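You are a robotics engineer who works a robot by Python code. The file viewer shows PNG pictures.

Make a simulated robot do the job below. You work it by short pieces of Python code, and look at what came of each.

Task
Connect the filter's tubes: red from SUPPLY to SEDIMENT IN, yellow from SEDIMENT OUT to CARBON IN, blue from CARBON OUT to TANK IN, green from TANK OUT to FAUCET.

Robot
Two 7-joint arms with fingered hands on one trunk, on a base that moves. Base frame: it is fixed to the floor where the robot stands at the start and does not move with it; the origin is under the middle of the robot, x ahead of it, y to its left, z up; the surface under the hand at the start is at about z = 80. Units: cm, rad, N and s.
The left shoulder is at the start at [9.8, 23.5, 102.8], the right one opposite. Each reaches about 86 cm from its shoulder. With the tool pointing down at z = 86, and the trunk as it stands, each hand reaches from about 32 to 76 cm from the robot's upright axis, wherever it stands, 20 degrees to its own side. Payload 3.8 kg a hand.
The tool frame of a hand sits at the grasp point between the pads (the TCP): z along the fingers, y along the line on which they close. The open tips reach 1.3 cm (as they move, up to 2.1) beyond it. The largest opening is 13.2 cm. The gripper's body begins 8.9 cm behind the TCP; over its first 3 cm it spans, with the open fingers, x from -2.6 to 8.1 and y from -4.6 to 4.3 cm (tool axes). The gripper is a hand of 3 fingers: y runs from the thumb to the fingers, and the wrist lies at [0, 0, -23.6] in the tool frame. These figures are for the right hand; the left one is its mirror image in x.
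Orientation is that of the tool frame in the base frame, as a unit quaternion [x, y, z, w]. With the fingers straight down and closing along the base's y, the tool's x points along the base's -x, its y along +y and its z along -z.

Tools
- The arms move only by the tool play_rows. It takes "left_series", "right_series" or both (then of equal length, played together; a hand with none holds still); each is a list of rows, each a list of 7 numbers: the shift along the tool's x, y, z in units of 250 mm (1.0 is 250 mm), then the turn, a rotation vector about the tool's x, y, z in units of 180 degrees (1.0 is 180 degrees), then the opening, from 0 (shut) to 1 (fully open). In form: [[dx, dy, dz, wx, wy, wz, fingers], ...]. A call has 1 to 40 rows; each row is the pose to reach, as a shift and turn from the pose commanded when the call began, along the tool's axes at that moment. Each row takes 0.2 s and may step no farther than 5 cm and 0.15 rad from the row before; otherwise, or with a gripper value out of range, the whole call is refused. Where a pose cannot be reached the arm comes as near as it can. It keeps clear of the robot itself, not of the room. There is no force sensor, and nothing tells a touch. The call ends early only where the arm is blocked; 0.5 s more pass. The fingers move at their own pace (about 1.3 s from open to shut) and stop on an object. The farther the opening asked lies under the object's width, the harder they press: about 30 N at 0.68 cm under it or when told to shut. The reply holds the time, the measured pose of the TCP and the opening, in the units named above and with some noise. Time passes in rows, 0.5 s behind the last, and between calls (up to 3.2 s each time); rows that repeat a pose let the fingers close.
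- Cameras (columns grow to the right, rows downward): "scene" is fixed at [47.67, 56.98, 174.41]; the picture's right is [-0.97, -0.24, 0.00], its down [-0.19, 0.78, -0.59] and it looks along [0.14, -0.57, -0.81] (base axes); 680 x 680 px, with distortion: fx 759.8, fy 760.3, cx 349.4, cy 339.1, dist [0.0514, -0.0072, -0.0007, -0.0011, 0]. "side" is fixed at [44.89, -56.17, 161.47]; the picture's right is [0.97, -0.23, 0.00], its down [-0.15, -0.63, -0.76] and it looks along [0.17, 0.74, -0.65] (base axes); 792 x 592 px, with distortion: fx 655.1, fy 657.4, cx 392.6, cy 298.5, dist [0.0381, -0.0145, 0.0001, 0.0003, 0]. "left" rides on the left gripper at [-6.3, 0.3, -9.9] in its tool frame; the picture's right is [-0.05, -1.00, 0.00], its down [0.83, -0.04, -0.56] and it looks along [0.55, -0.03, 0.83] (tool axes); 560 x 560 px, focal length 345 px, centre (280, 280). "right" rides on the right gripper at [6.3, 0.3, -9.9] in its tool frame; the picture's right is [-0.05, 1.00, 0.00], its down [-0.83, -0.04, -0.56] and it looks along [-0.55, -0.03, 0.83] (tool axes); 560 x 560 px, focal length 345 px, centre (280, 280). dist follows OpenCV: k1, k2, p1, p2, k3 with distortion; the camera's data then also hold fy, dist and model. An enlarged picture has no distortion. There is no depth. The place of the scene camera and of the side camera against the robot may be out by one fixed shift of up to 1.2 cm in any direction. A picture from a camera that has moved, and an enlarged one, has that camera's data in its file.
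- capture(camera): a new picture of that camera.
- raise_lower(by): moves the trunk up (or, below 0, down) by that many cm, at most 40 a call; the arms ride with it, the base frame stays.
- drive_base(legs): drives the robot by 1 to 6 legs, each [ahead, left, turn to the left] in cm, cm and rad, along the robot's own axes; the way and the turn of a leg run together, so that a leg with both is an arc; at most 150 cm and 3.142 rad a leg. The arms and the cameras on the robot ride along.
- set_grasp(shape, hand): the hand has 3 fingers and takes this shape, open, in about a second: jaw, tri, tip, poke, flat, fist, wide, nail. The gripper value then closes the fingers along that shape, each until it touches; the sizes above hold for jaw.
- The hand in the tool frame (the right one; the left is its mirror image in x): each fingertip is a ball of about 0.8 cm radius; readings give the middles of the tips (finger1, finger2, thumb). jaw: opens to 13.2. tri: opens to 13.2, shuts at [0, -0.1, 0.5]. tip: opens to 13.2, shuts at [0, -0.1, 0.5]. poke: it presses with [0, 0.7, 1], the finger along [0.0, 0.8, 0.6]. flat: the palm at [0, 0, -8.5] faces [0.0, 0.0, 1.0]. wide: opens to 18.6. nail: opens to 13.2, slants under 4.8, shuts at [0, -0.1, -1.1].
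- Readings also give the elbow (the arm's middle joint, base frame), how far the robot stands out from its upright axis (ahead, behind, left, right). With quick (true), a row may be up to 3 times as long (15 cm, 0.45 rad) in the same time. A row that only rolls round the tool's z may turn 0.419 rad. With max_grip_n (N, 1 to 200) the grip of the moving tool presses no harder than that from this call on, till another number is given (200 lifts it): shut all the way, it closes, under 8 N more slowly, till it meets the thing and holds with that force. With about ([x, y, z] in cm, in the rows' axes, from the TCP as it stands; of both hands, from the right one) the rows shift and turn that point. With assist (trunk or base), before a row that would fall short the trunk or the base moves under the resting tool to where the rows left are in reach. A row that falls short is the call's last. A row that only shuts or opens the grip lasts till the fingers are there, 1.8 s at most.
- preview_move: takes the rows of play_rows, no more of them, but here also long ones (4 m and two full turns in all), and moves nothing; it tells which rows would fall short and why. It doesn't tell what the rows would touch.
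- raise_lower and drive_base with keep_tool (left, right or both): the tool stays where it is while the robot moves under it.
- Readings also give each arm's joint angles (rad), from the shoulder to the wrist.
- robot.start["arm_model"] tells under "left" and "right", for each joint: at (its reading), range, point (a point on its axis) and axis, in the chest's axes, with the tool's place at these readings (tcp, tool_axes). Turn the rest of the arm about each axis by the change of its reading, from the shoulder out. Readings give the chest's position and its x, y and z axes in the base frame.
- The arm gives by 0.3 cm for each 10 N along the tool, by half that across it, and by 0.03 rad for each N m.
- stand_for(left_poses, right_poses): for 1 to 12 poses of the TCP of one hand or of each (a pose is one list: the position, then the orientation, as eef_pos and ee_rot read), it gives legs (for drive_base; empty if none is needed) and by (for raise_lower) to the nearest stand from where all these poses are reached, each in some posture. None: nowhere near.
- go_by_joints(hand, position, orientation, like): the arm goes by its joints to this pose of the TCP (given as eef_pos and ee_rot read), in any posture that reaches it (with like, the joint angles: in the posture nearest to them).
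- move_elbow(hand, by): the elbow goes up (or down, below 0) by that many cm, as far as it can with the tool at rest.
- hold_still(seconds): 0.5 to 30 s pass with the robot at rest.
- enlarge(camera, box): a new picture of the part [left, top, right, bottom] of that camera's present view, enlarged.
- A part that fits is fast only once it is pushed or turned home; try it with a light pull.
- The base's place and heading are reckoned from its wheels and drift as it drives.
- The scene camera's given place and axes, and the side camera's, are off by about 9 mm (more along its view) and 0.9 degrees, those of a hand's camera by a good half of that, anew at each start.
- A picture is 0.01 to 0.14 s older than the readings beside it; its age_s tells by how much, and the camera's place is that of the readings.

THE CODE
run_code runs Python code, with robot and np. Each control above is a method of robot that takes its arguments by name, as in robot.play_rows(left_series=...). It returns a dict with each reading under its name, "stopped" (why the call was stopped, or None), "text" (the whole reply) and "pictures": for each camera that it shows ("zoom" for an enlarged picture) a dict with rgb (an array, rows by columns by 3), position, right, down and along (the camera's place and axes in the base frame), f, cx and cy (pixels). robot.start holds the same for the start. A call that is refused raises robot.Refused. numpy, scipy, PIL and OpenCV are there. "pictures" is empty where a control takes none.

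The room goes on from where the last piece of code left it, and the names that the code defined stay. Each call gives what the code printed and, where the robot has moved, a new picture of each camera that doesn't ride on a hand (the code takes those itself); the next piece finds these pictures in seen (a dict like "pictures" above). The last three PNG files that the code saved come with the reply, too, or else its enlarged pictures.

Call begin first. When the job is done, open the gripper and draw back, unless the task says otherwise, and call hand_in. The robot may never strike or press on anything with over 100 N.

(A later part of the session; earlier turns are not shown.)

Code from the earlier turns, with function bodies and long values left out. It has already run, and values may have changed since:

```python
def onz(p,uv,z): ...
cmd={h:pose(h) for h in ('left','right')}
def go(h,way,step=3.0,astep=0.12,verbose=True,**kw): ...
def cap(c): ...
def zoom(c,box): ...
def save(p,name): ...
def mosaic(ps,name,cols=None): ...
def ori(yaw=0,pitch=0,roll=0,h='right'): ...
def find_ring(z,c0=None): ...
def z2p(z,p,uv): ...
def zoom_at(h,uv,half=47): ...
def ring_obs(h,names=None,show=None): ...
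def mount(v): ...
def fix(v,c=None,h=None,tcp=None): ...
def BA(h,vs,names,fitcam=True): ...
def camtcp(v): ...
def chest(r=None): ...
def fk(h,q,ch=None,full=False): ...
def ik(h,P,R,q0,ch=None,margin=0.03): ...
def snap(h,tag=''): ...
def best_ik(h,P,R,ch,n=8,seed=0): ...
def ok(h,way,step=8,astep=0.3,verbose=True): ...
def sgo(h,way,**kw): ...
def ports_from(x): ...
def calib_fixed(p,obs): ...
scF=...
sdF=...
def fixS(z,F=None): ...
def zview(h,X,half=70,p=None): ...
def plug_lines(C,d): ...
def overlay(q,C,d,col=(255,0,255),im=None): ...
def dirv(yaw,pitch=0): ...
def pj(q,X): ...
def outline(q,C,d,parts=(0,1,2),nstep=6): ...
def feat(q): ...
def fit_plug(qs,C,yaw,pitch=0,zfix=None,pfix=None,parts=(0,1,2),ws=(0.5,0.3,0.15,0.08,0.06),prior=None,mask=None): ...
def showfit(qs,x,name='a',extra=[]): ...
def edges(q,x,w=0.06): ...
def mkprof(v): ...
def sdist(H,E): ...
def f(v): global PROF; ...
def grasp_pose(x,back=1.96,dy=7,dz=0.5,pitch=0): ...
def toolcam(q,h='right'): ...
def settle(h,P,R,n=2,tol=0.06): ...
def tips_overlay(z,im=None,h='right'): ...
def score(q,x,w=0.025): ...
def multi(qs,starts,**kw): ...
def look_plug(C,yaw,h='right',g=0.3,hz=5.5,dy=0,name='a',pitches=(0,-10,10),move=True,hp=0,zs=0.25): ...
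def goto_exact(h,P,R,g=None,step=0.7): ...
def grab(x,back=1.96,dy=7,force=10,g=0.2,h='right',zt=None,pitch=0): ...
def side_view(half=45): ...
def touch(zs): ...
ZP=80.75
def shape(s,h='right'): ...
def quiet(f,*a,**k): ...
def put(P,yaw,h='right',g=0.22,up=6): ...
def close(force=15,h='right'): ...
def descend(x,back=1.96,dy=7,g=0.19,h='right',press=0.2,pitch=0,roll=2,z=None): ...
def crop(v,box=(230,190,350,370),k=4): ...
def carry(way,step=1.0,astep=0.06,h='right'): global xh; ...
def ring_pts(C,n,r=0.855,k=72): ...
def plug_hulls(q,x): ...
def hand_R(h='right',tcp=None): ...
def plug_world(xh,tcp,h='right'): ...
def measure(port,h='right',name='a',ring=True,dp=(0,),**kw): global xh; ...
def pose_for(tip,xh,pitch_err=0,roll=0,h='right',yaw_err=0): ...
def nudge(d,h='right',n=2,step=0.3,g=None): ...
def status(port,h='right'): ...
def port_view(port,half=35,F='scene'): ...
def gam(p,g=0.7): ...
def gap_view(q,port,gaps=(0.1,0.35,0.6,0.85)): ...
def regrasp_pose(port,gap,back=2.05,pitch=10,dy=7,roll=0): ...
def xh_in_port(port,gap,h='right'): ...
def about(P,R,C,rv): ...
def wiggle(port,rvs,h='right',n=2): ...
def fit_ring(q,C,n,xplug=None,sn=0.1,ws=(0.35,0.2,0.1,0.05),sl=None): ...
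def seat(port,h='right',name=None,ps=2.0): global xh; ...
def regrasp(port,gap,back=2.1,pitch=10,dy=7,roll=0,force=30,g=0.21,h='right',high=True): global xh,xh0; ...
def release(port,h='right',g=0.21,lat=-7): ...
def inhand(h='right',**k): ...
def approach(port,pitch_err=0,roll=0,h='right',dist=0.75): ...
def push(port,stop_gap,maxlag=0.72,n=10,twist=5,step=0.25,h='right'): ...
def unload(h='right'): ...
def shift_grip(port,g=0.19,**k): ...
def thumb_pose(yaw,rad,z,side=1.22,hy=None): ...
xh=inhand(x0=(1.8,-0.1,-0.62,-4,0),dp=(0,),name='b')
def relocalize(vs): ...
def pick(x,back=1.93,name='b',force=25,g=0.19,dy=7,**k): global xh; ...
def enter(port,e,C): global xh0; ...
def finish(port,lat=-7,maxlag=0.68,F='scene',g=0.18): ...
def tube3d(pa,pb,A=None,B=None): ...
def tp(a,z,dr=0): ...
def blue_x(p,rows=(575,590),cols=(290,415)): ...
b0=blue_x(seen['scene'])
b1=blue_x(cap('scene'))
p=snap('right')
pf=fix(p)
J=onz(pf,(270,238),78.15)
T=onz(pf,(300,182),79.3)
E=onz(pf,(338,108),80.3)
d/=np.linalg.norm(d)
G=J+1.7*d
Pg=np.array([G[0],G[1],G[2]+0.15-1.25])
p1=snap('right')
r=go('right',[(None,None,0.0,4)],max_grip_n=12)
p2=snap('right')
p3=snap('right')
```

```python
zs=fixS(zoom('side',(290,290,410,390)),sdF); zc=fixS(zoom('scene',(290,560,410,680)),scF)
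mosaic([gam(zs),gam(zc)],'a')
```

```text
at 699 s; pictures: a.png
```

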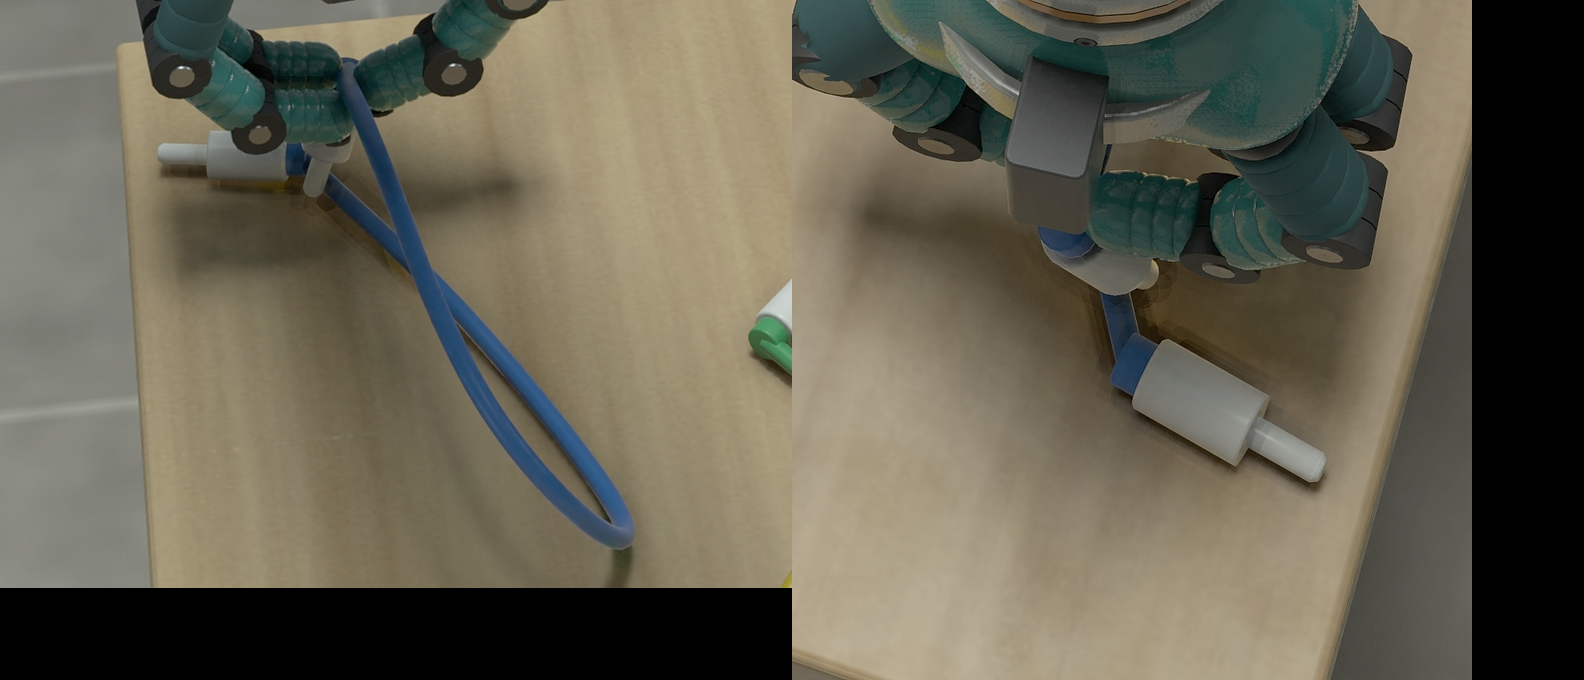

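```python
go('right',[((55.5,28,86.2),ori(90),0.0),((62,30,85.5),ori(80),0.0),((63.5,31,84.3),ori(76),0.0),((63.2,29.5,82.6),ori(76),0.0),((62.6,27.3,81.0),ori(76),0.0),((62.3,26.3,80.1),ori(76),0.0,2)],step=0.9,astep=0.1)
p3=snap('right'); save(p3,'a')
```

```text
right at [62.34 26.58 80.65] err [0.04 0.28 0.55] 0.017 gap 0.0 t 703.6
at 704 s; pictures: scene, side, a.png
```

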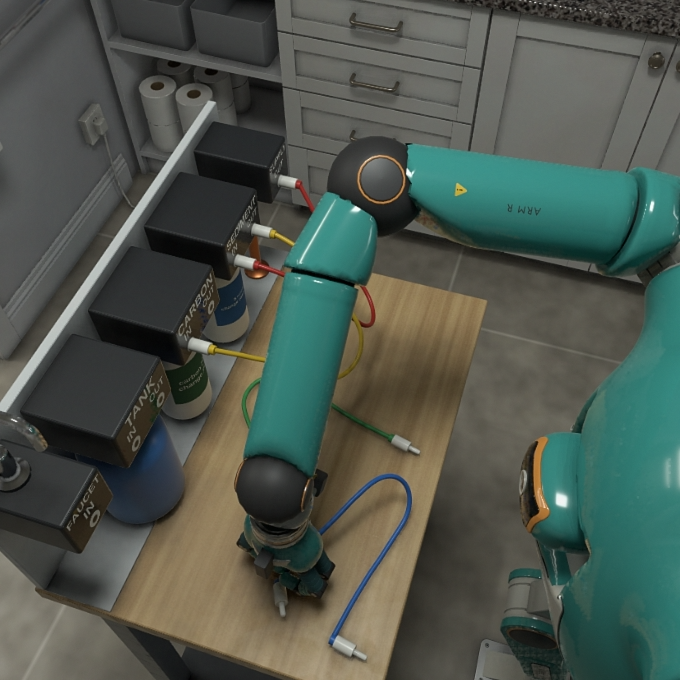

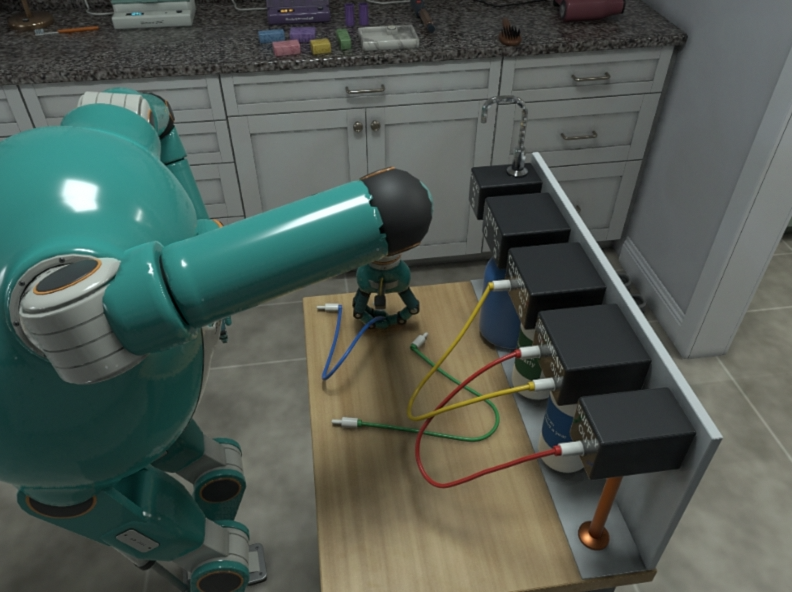

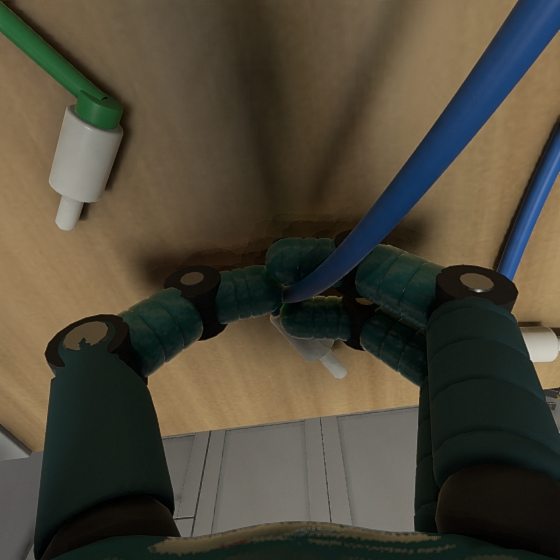

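```python
go('right',[((62.8,27,81.2),ori(68),0.0,2)],step=0.6)
go('right',[(None,None,0.12,2),(None,None,0.25,2),(None,None,0.42,3)])
p3=snap('right'); save(p3,'a')
```

```text
right at [62.79 26.88 81.2 ] err [-0.01 -0.12  0.  ] 0.005 gap 0.0 t 705.4
right at [62.78 26.89 81.2 ] err [-0.02 -0.11  0.  ] 0.005 gap 5.41 t 708.6
at 709 s; pictures: scene, side, a.png
```

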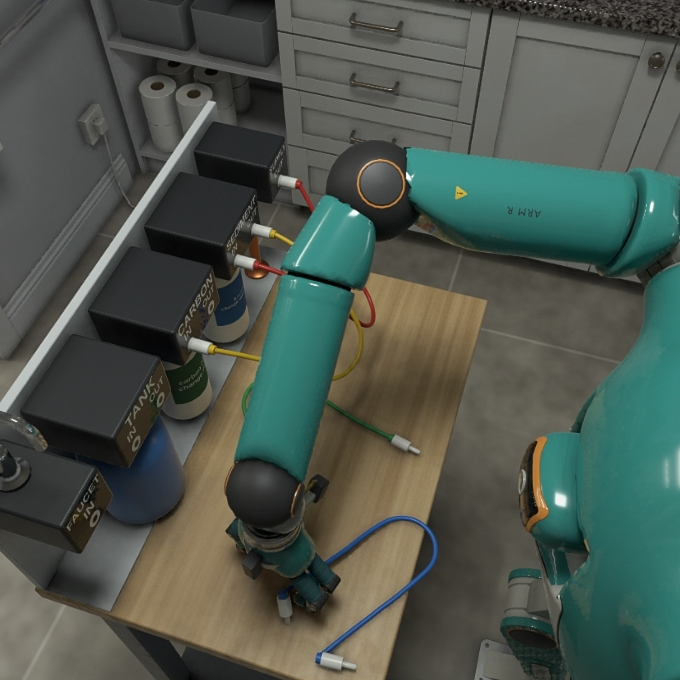

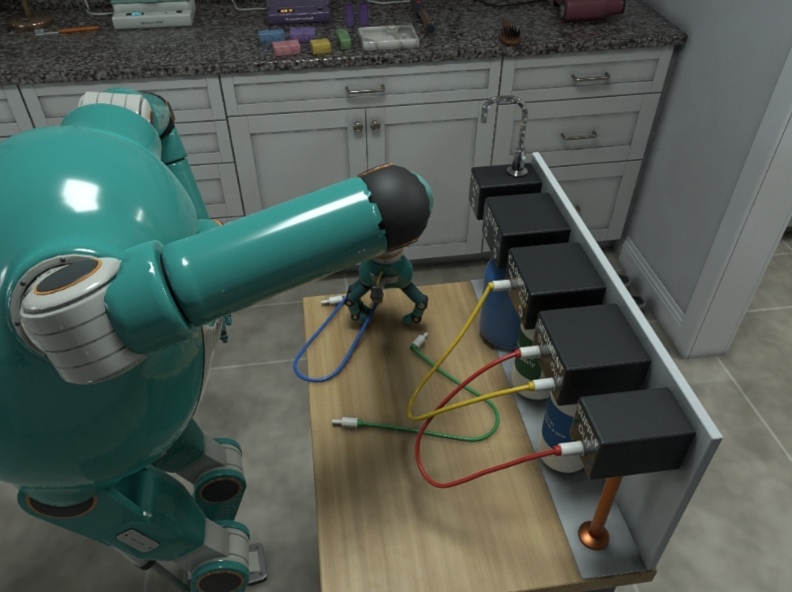

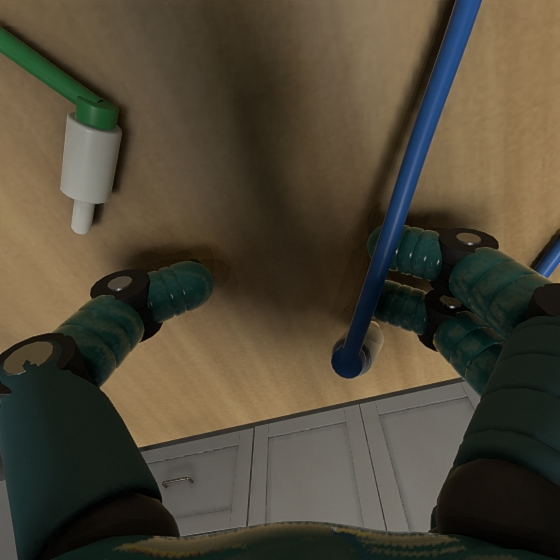

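```python
go('right',[(None,None,0.2,1),(None,None,0.0,2)],max_grip_n=8)
go('right',[((64,28.5,83),ori(55),0.0),((69,30.5,84),ori(40),0.0)],step=0.9,astep=0.08)
p3=snap('right'); save(p3,'a')
```

```text
right at [62.78 26.89 81.19] err [-0.02 -0.11 -0.01] 0.005 gap 0.0 t 711.3
right at [68.86 30.51 83.88] err [-0.14  0.01 -0.12] 0.003 gap 0.0 t 713.9
at 715 s; pictures: scene, side, a.png
```

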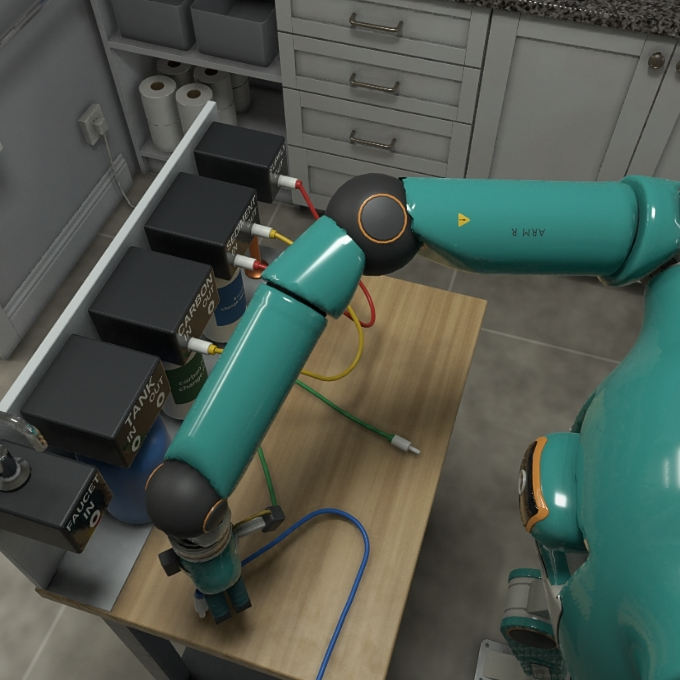

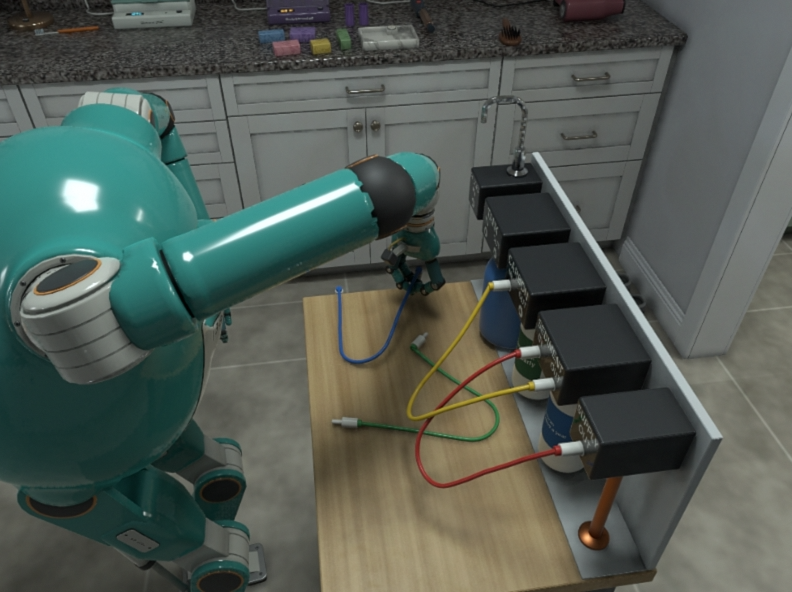

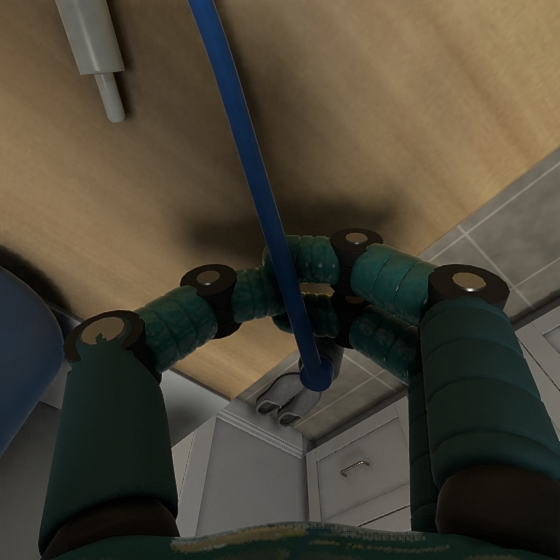

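```python
go('right',[((68.6,30,83.0),ori(48),0.0),((66.8,27.8,81.6),ori(50),0.0),((66,26.7,81.0),ori(50),0.0,2)],step=0.6,astep=0.08)
p1=snap('right')
P=np.array([66,26.7,81.0]); L=dirv(140)
go('right',[(P+0.3*L,None,0.15,1),(P+0.9*L,None,0.3,1),(P+1.6*L,None,0.45,3)],step=0.6)
p3=snap('right'); mosaic([p1,p3],'a')
```

```text
right at [65.99 26.55 80.98] err [-0.01 -0.15 -0.02] 0.005 gap 0.0 t 719.1
right at [64.76 27.74 80.91] err [-0.01  0.01 -0.09] 0.004 gap 5.57 t 721.0
at 721 s; pictures: scene, side, a.png
```

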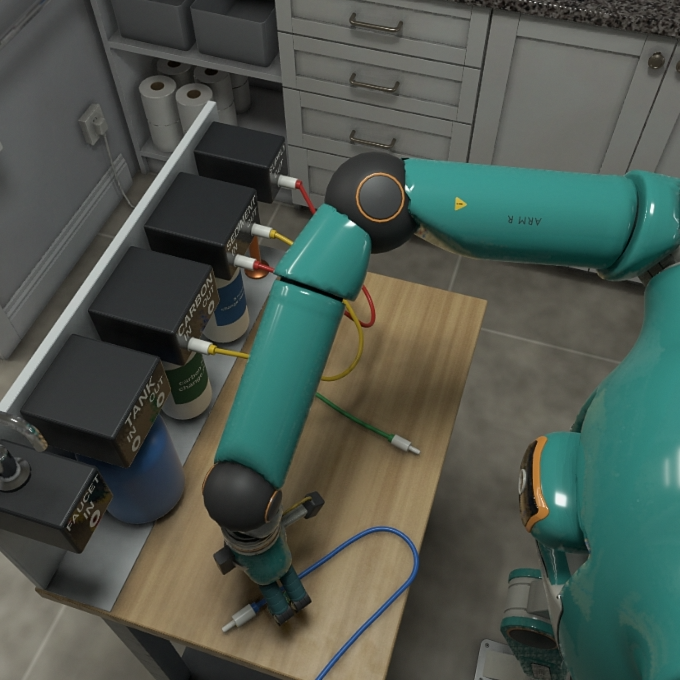

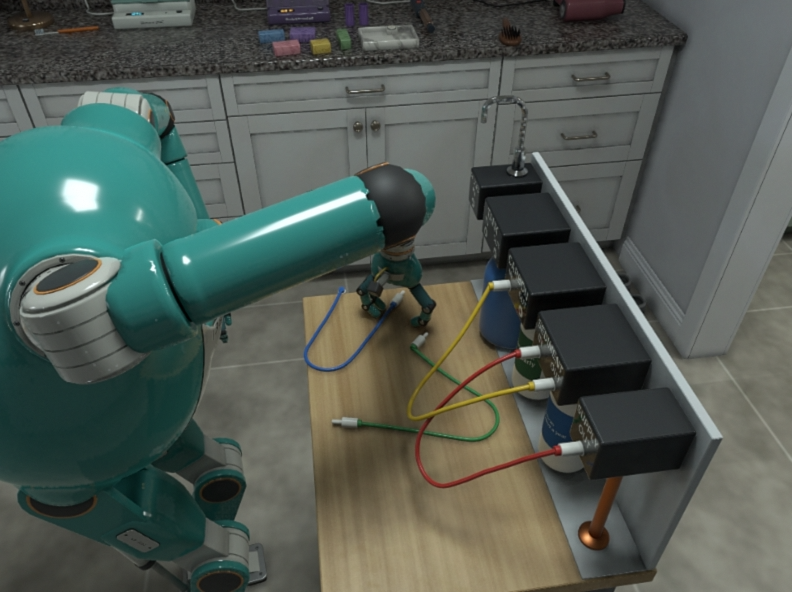

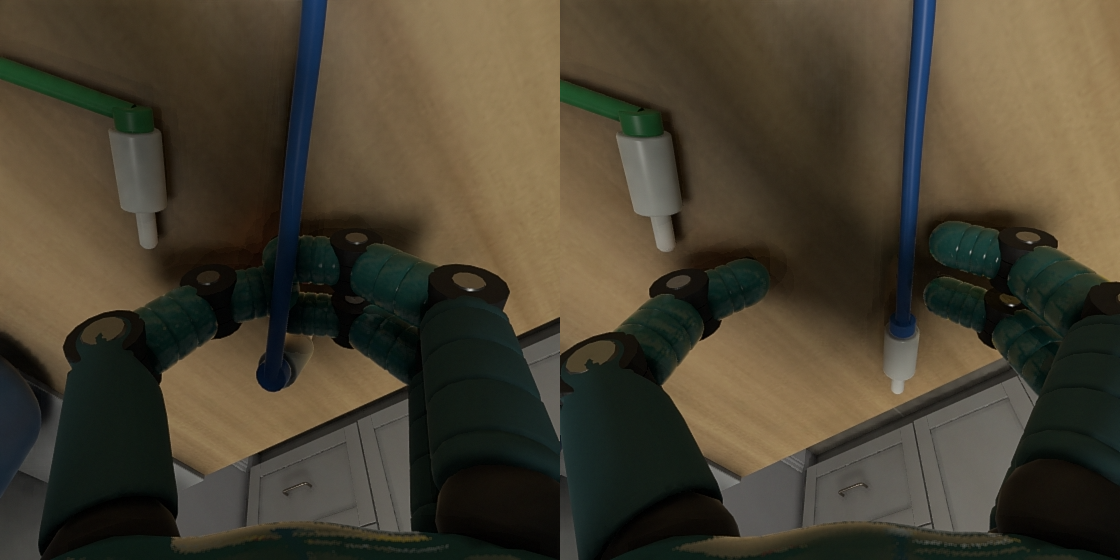

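```python
pf=fix(p3); Cf=onz(pf,(339,374),ZP); Cb=onz(pf,(343,328),ZP); yw=np.degrees(np.arctan2(*(Cf-Cb)[[1,0]])); Cs=onz(scF,(234,622),ZP); print(Cf,Cb,yw,Cs)
go('right',[(cmd['right'][0]+[0,0,3],None,0.45)],step=1.5)
x=look_plug(Cf,yw,dy=7,pitches=(0,),hz=4.5)
print(x)
```

```text
[66.98 33.74 80.75] [65.09 31.56 80.75] 49.06170081932766 [66.77 33.93 80.75]
right at [64.65 27.7  83.98] err [-0.12 -0.03 -0.02] 0.004 gap 5.8 t 721.9
0.482 [66.73 33.4  80.75 49.25 -0.01]
0.481 [66.73 33.39 80.76 49.26  0.08]
0.481 [66.73 33.39 80.76 49.26  0.11]
[66.73 33.4  80.75 49.25 -0.01]
at 723 s; pictures: scene, side, a.png
```

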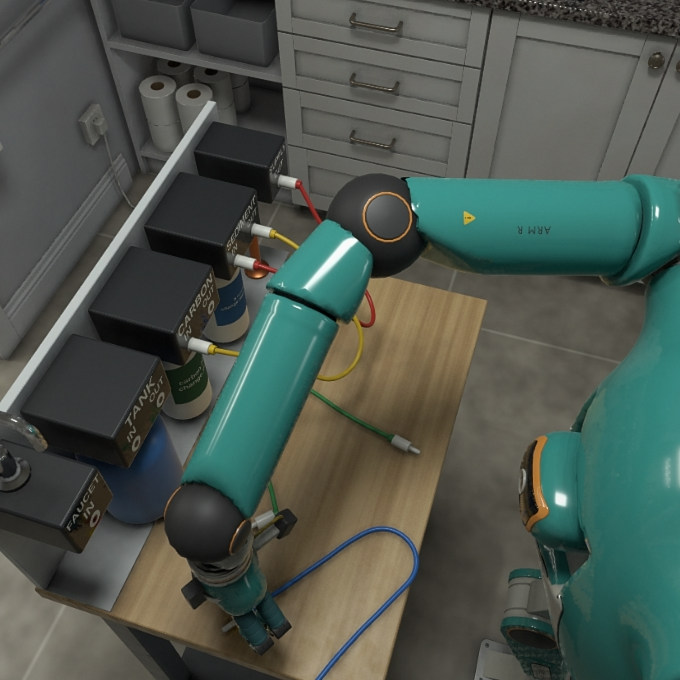

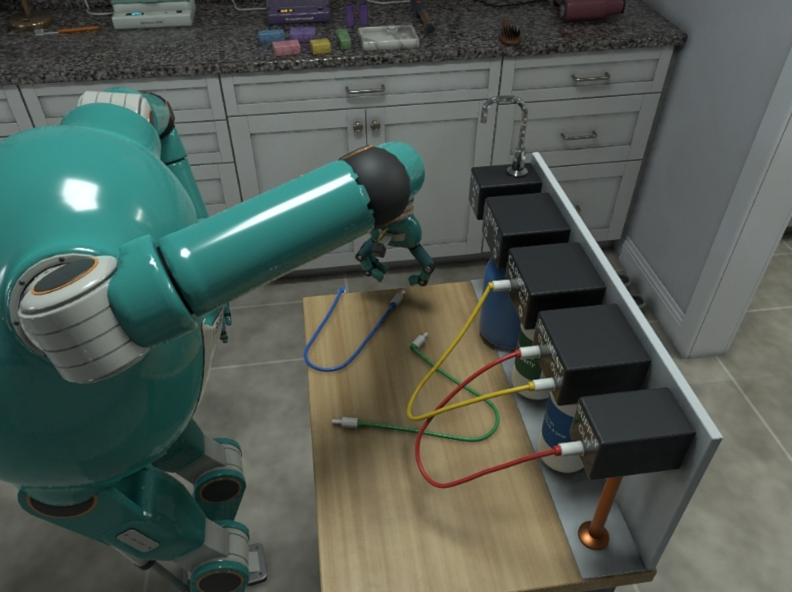

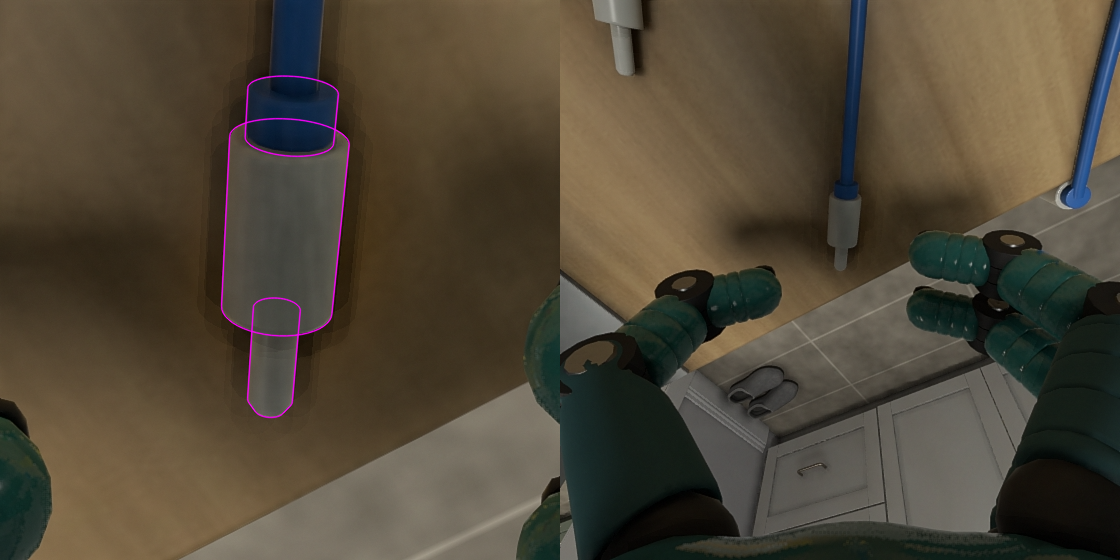

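```python
pick(x,back=1.9)
if abs(xh[2]-1.08)<0.25 and abs(xh[3]+6)<5:
    carry([((68.5,28,84),ori(48)),((71,21,85),ori(38))],step=0.7,astep=0.05)
save(zoom('side',(280,250,560,470)),'c')
```

```text
right at [65.52 31.91 79.63] err [-0.04 -0.06  0.17] 0.006 gap 2.64 t 725.5
aim [65.51 31.95 79.6 ]
before closing [ 1.89 -0.3   1.12 -7.07  0.08]
right at [65.6  31.99 79.57] err [0.04 0.02 0.11] 0.004 gap 1.2 t 727.6
[[1.21, 1.27, -1.25], [-1.19, 1.31, -1.23], [-0.02, -1.33, -1.26]]
right at [65.7  31.93 81.78] err [ 0.14 -0.04 -0.08] 0.004 gap 0.97 t 729.7
[[1.25, 1.23, -1.28], [-1.23, 1.24, -1.18], [-0.02, -1.33, -1.26]]
0.31 [ 2.17 -0.19  0.94 -5.54 -0.04]
0.31 [ 2.16 -0.19  0.94 -5.24 -0.19]
0.304 [ 2.11 -0.19  0.98 -5.15 -0.14]
[68.5 28.  84. ] plug [ 1.98 -0.18  1.07 -5.6   0.59] gap 0.9 [ 1.23 -1.28  1.2  -1.1  -1.33 -1.26]
[71 21 85] plug [ 2.02 -0.19  1.04 -5.8   0.44] gap 0.9 [ 1.23 -1.28  1.2  -1.1  -1.33 -1.26]
at 734 s; pictures: scene, side, b.png, a.png, c.png
```

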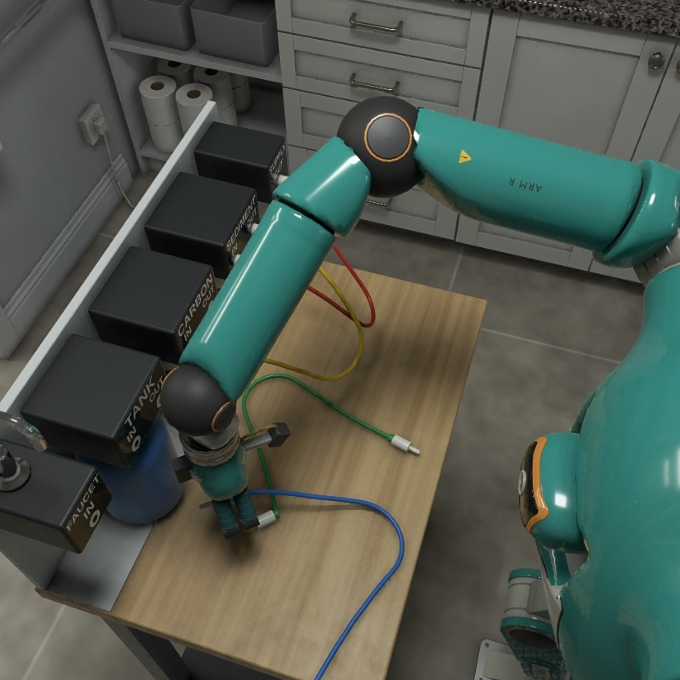

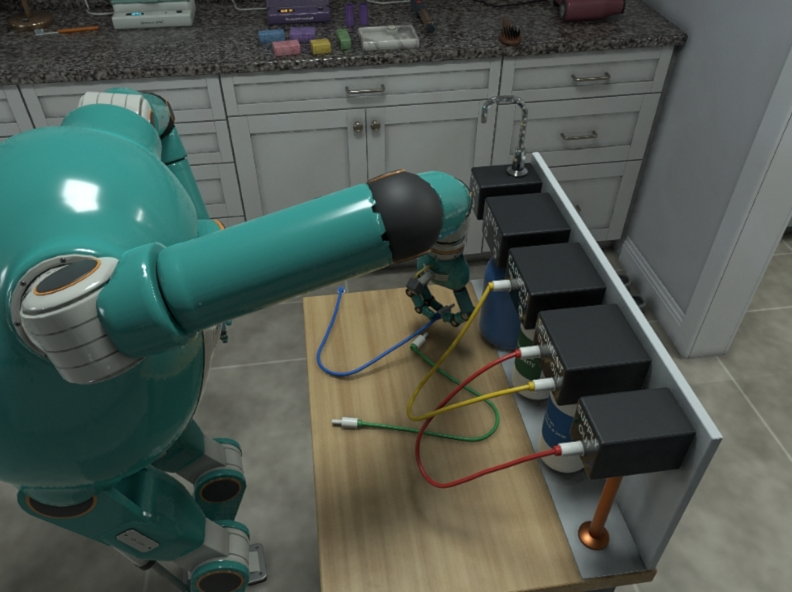

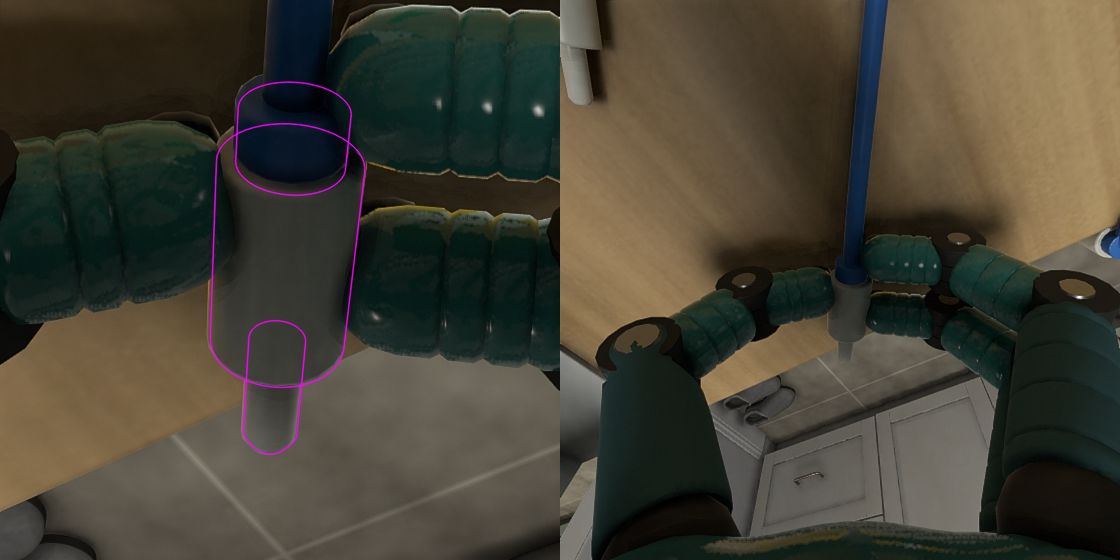

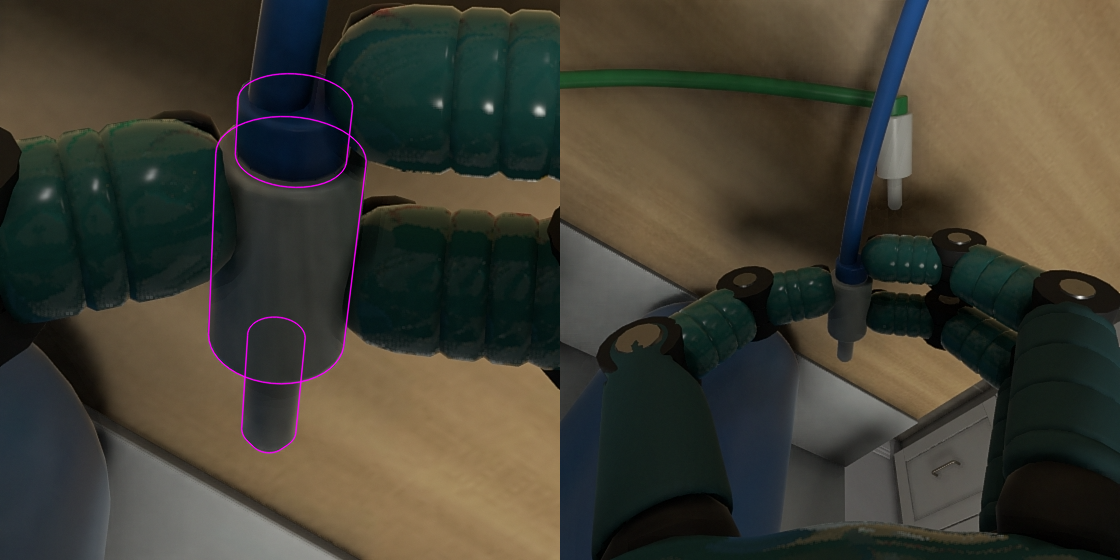

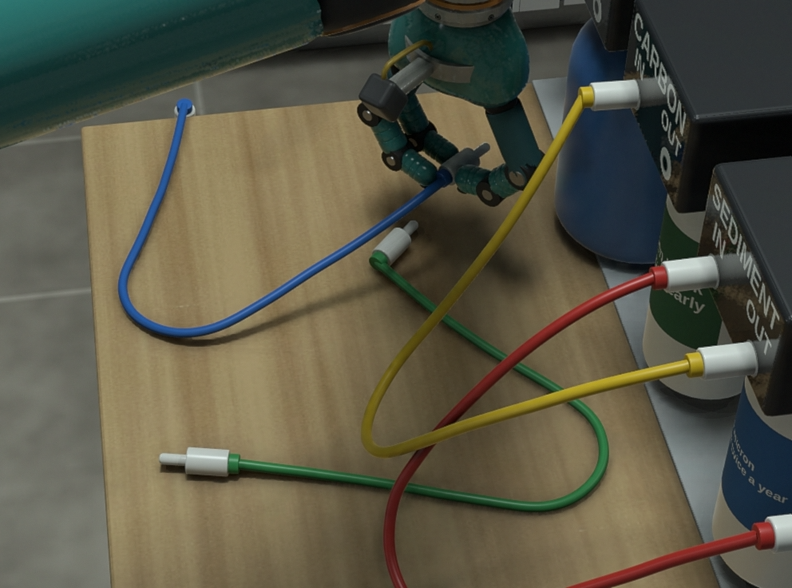

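```python
carry([((70.5,18.5,85),ori(5)),((65,15,85),ori(-28)),((57.5,9,85.5),ori(-52))],step=0.9,astep=0.06)
save(zoom('side',(280,250,560,470)),'c')
```

```text
[70.5 18.5 85. ] plug [ 2.14 -0.19  0.95 -5.6   0.04] gap 0.9 [ 1.23 -1.28  1.2  -1.1  -1.33 -1.26]
[65 15 85] plug [ 2.06 -0.18  1.01 -5.73  0.67] gap 0.9 [ 1.23 -1.28  1.2  -1.1  -1.33 -1.26]
[57.5  9.  85.5] plug [ 2.03 -0.18  1.05 -5.55  1.29] gap 0.89 [ 1.23 -1.28  1.2  -1.1  -1.33 -1.26]
at 743 s; pictures: scene, side, a.png, c.png
```

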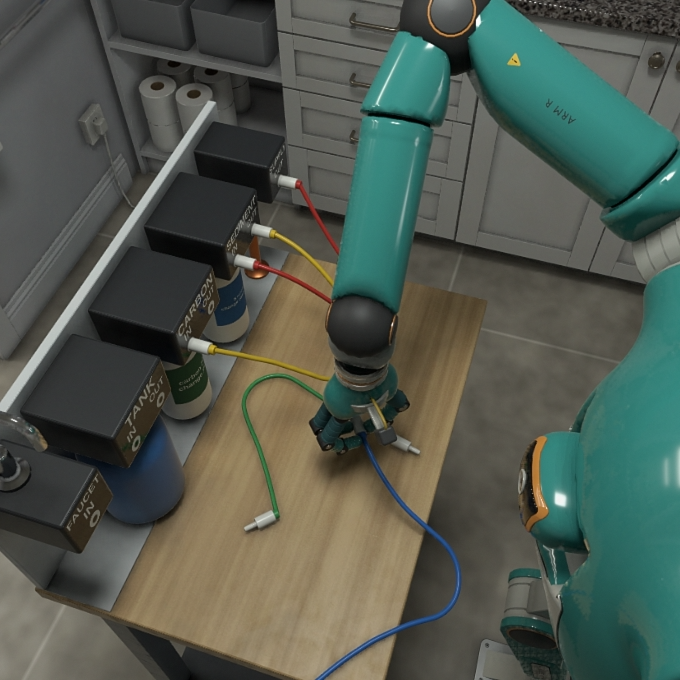

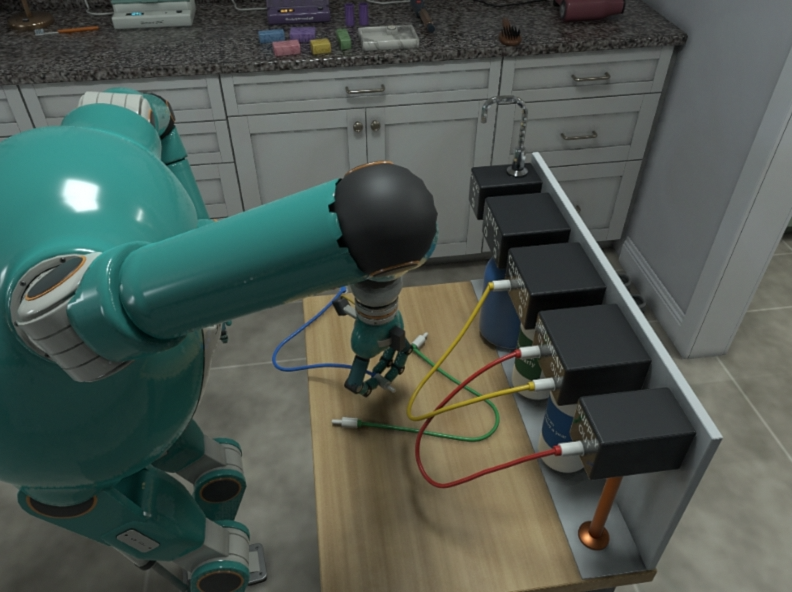

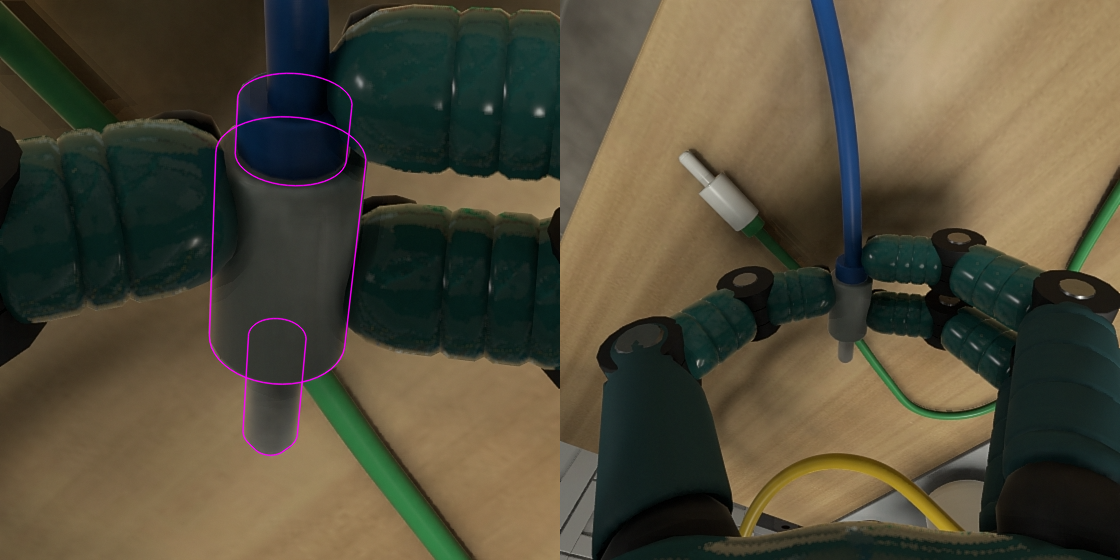

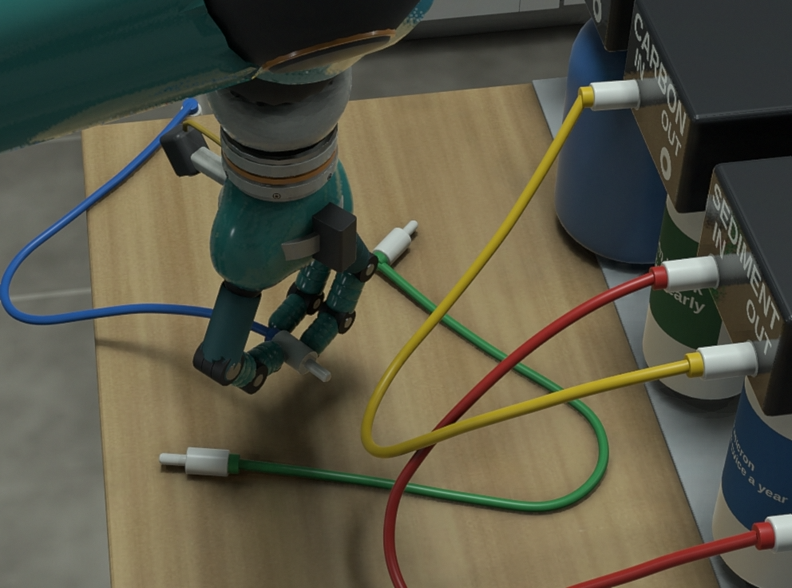

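```python
carry([((53.5,3,85.5),ori(-72)),((52.5,-4,85.5),ori(-84)),((52.5,-9,85.5),ori(-86))],step=0.8,astep=0.06)
save(zoom('side',(280,250,560,470)),'c')
```

```text
[53.5  3.  85.5] plug [ 2.07 -0.18  1.02 -5.59  1.54] gap 0.89 [ 1.23 -1.28  1.2  -1.1  -1.33 -1.26]
[52.5 -4.  85.5] plug [ 2.04 -0.19  0.99 -5.2   2.41] gap 0.87 [ 1.2  -1.05  1.2  -1.1  -1.31 -1.15]
[52.5 -9.  85.5] plug [ 1.98 -0.17  1.08 -4.8   3.84] gap 0.87 [ 1.2  -1.05  1.2  -1.1  -1.31 -1.15]
at 752 s; pictures: scene, side, a.png, c.png
```

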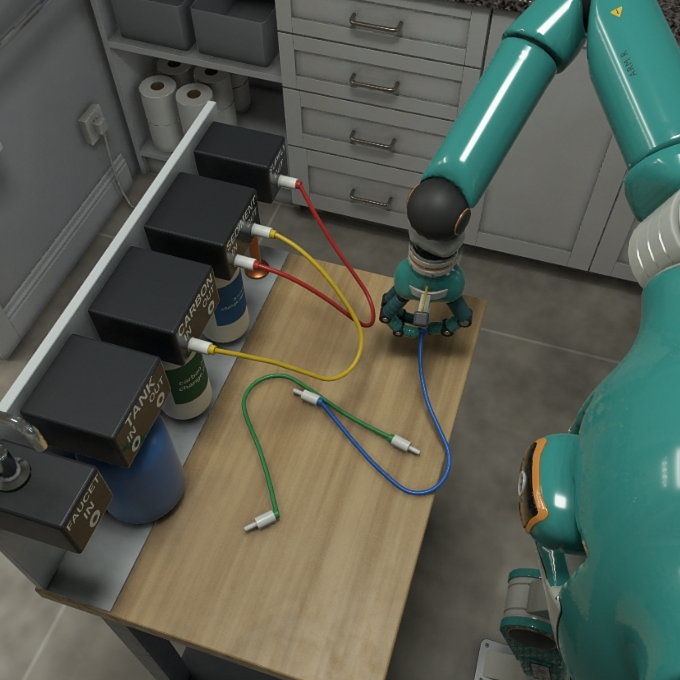

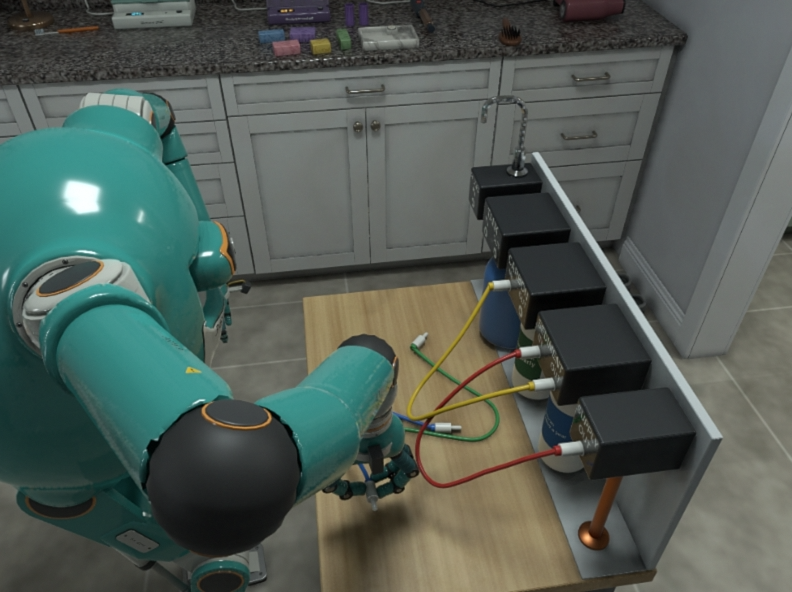

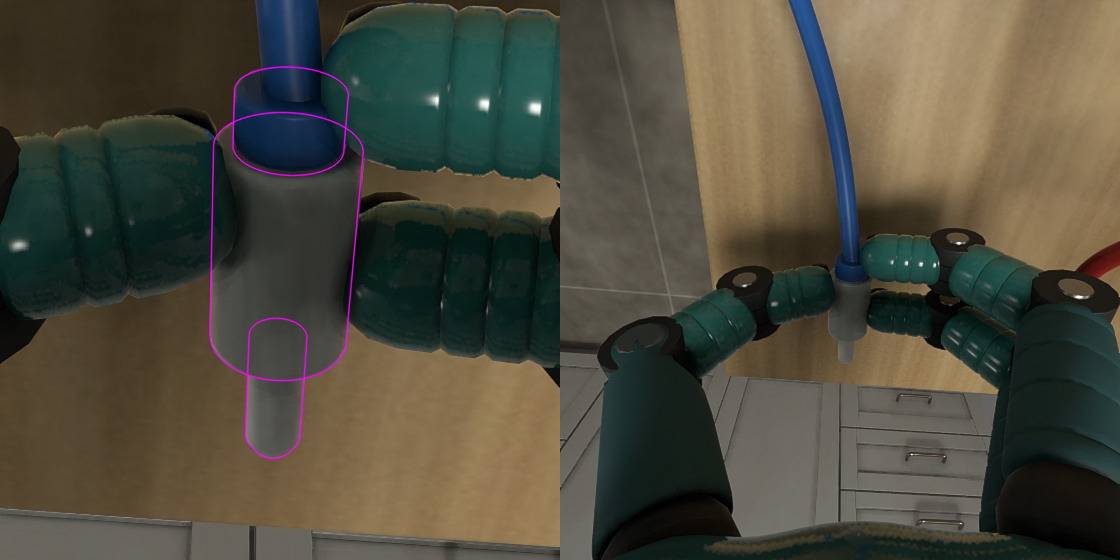

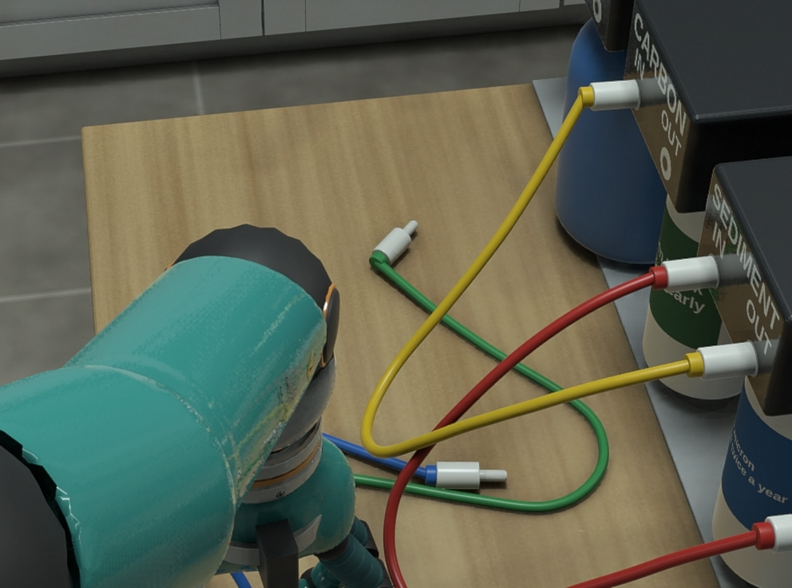

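```python
carry([((52.5,0,86.5),ori(-78)),((55,9,87),ori(-60)),((62,17,87.5),ori(-35))],step=0.9,astep=0.06)
save(zoom('side',(280,250,560,470)),'c')
```

```text
[52.5  0.  86.5] plug [ 1.98 -0.14  1.16 -4.29  9.21] gap 0.8 [ 1.13 -1.18  1.2  -1.1  -1.31 -1.15]
[55  9 87] plug [ 1.98 -0.15  1.17 -4.29  9.4 ] gap 0.8 [ 1.13 -1.18  1.2  -1.1  -1.31 -1.15]
[62.  17.  87.5] plug [ 2.23 -0.14  0.99 -3.96  7.71] gap 0.79 [ 1.13 -1.18  1.2  -1.1  -1.31 -1.15]
at 766 s; pictures: scene, side, a.png, c.png
```

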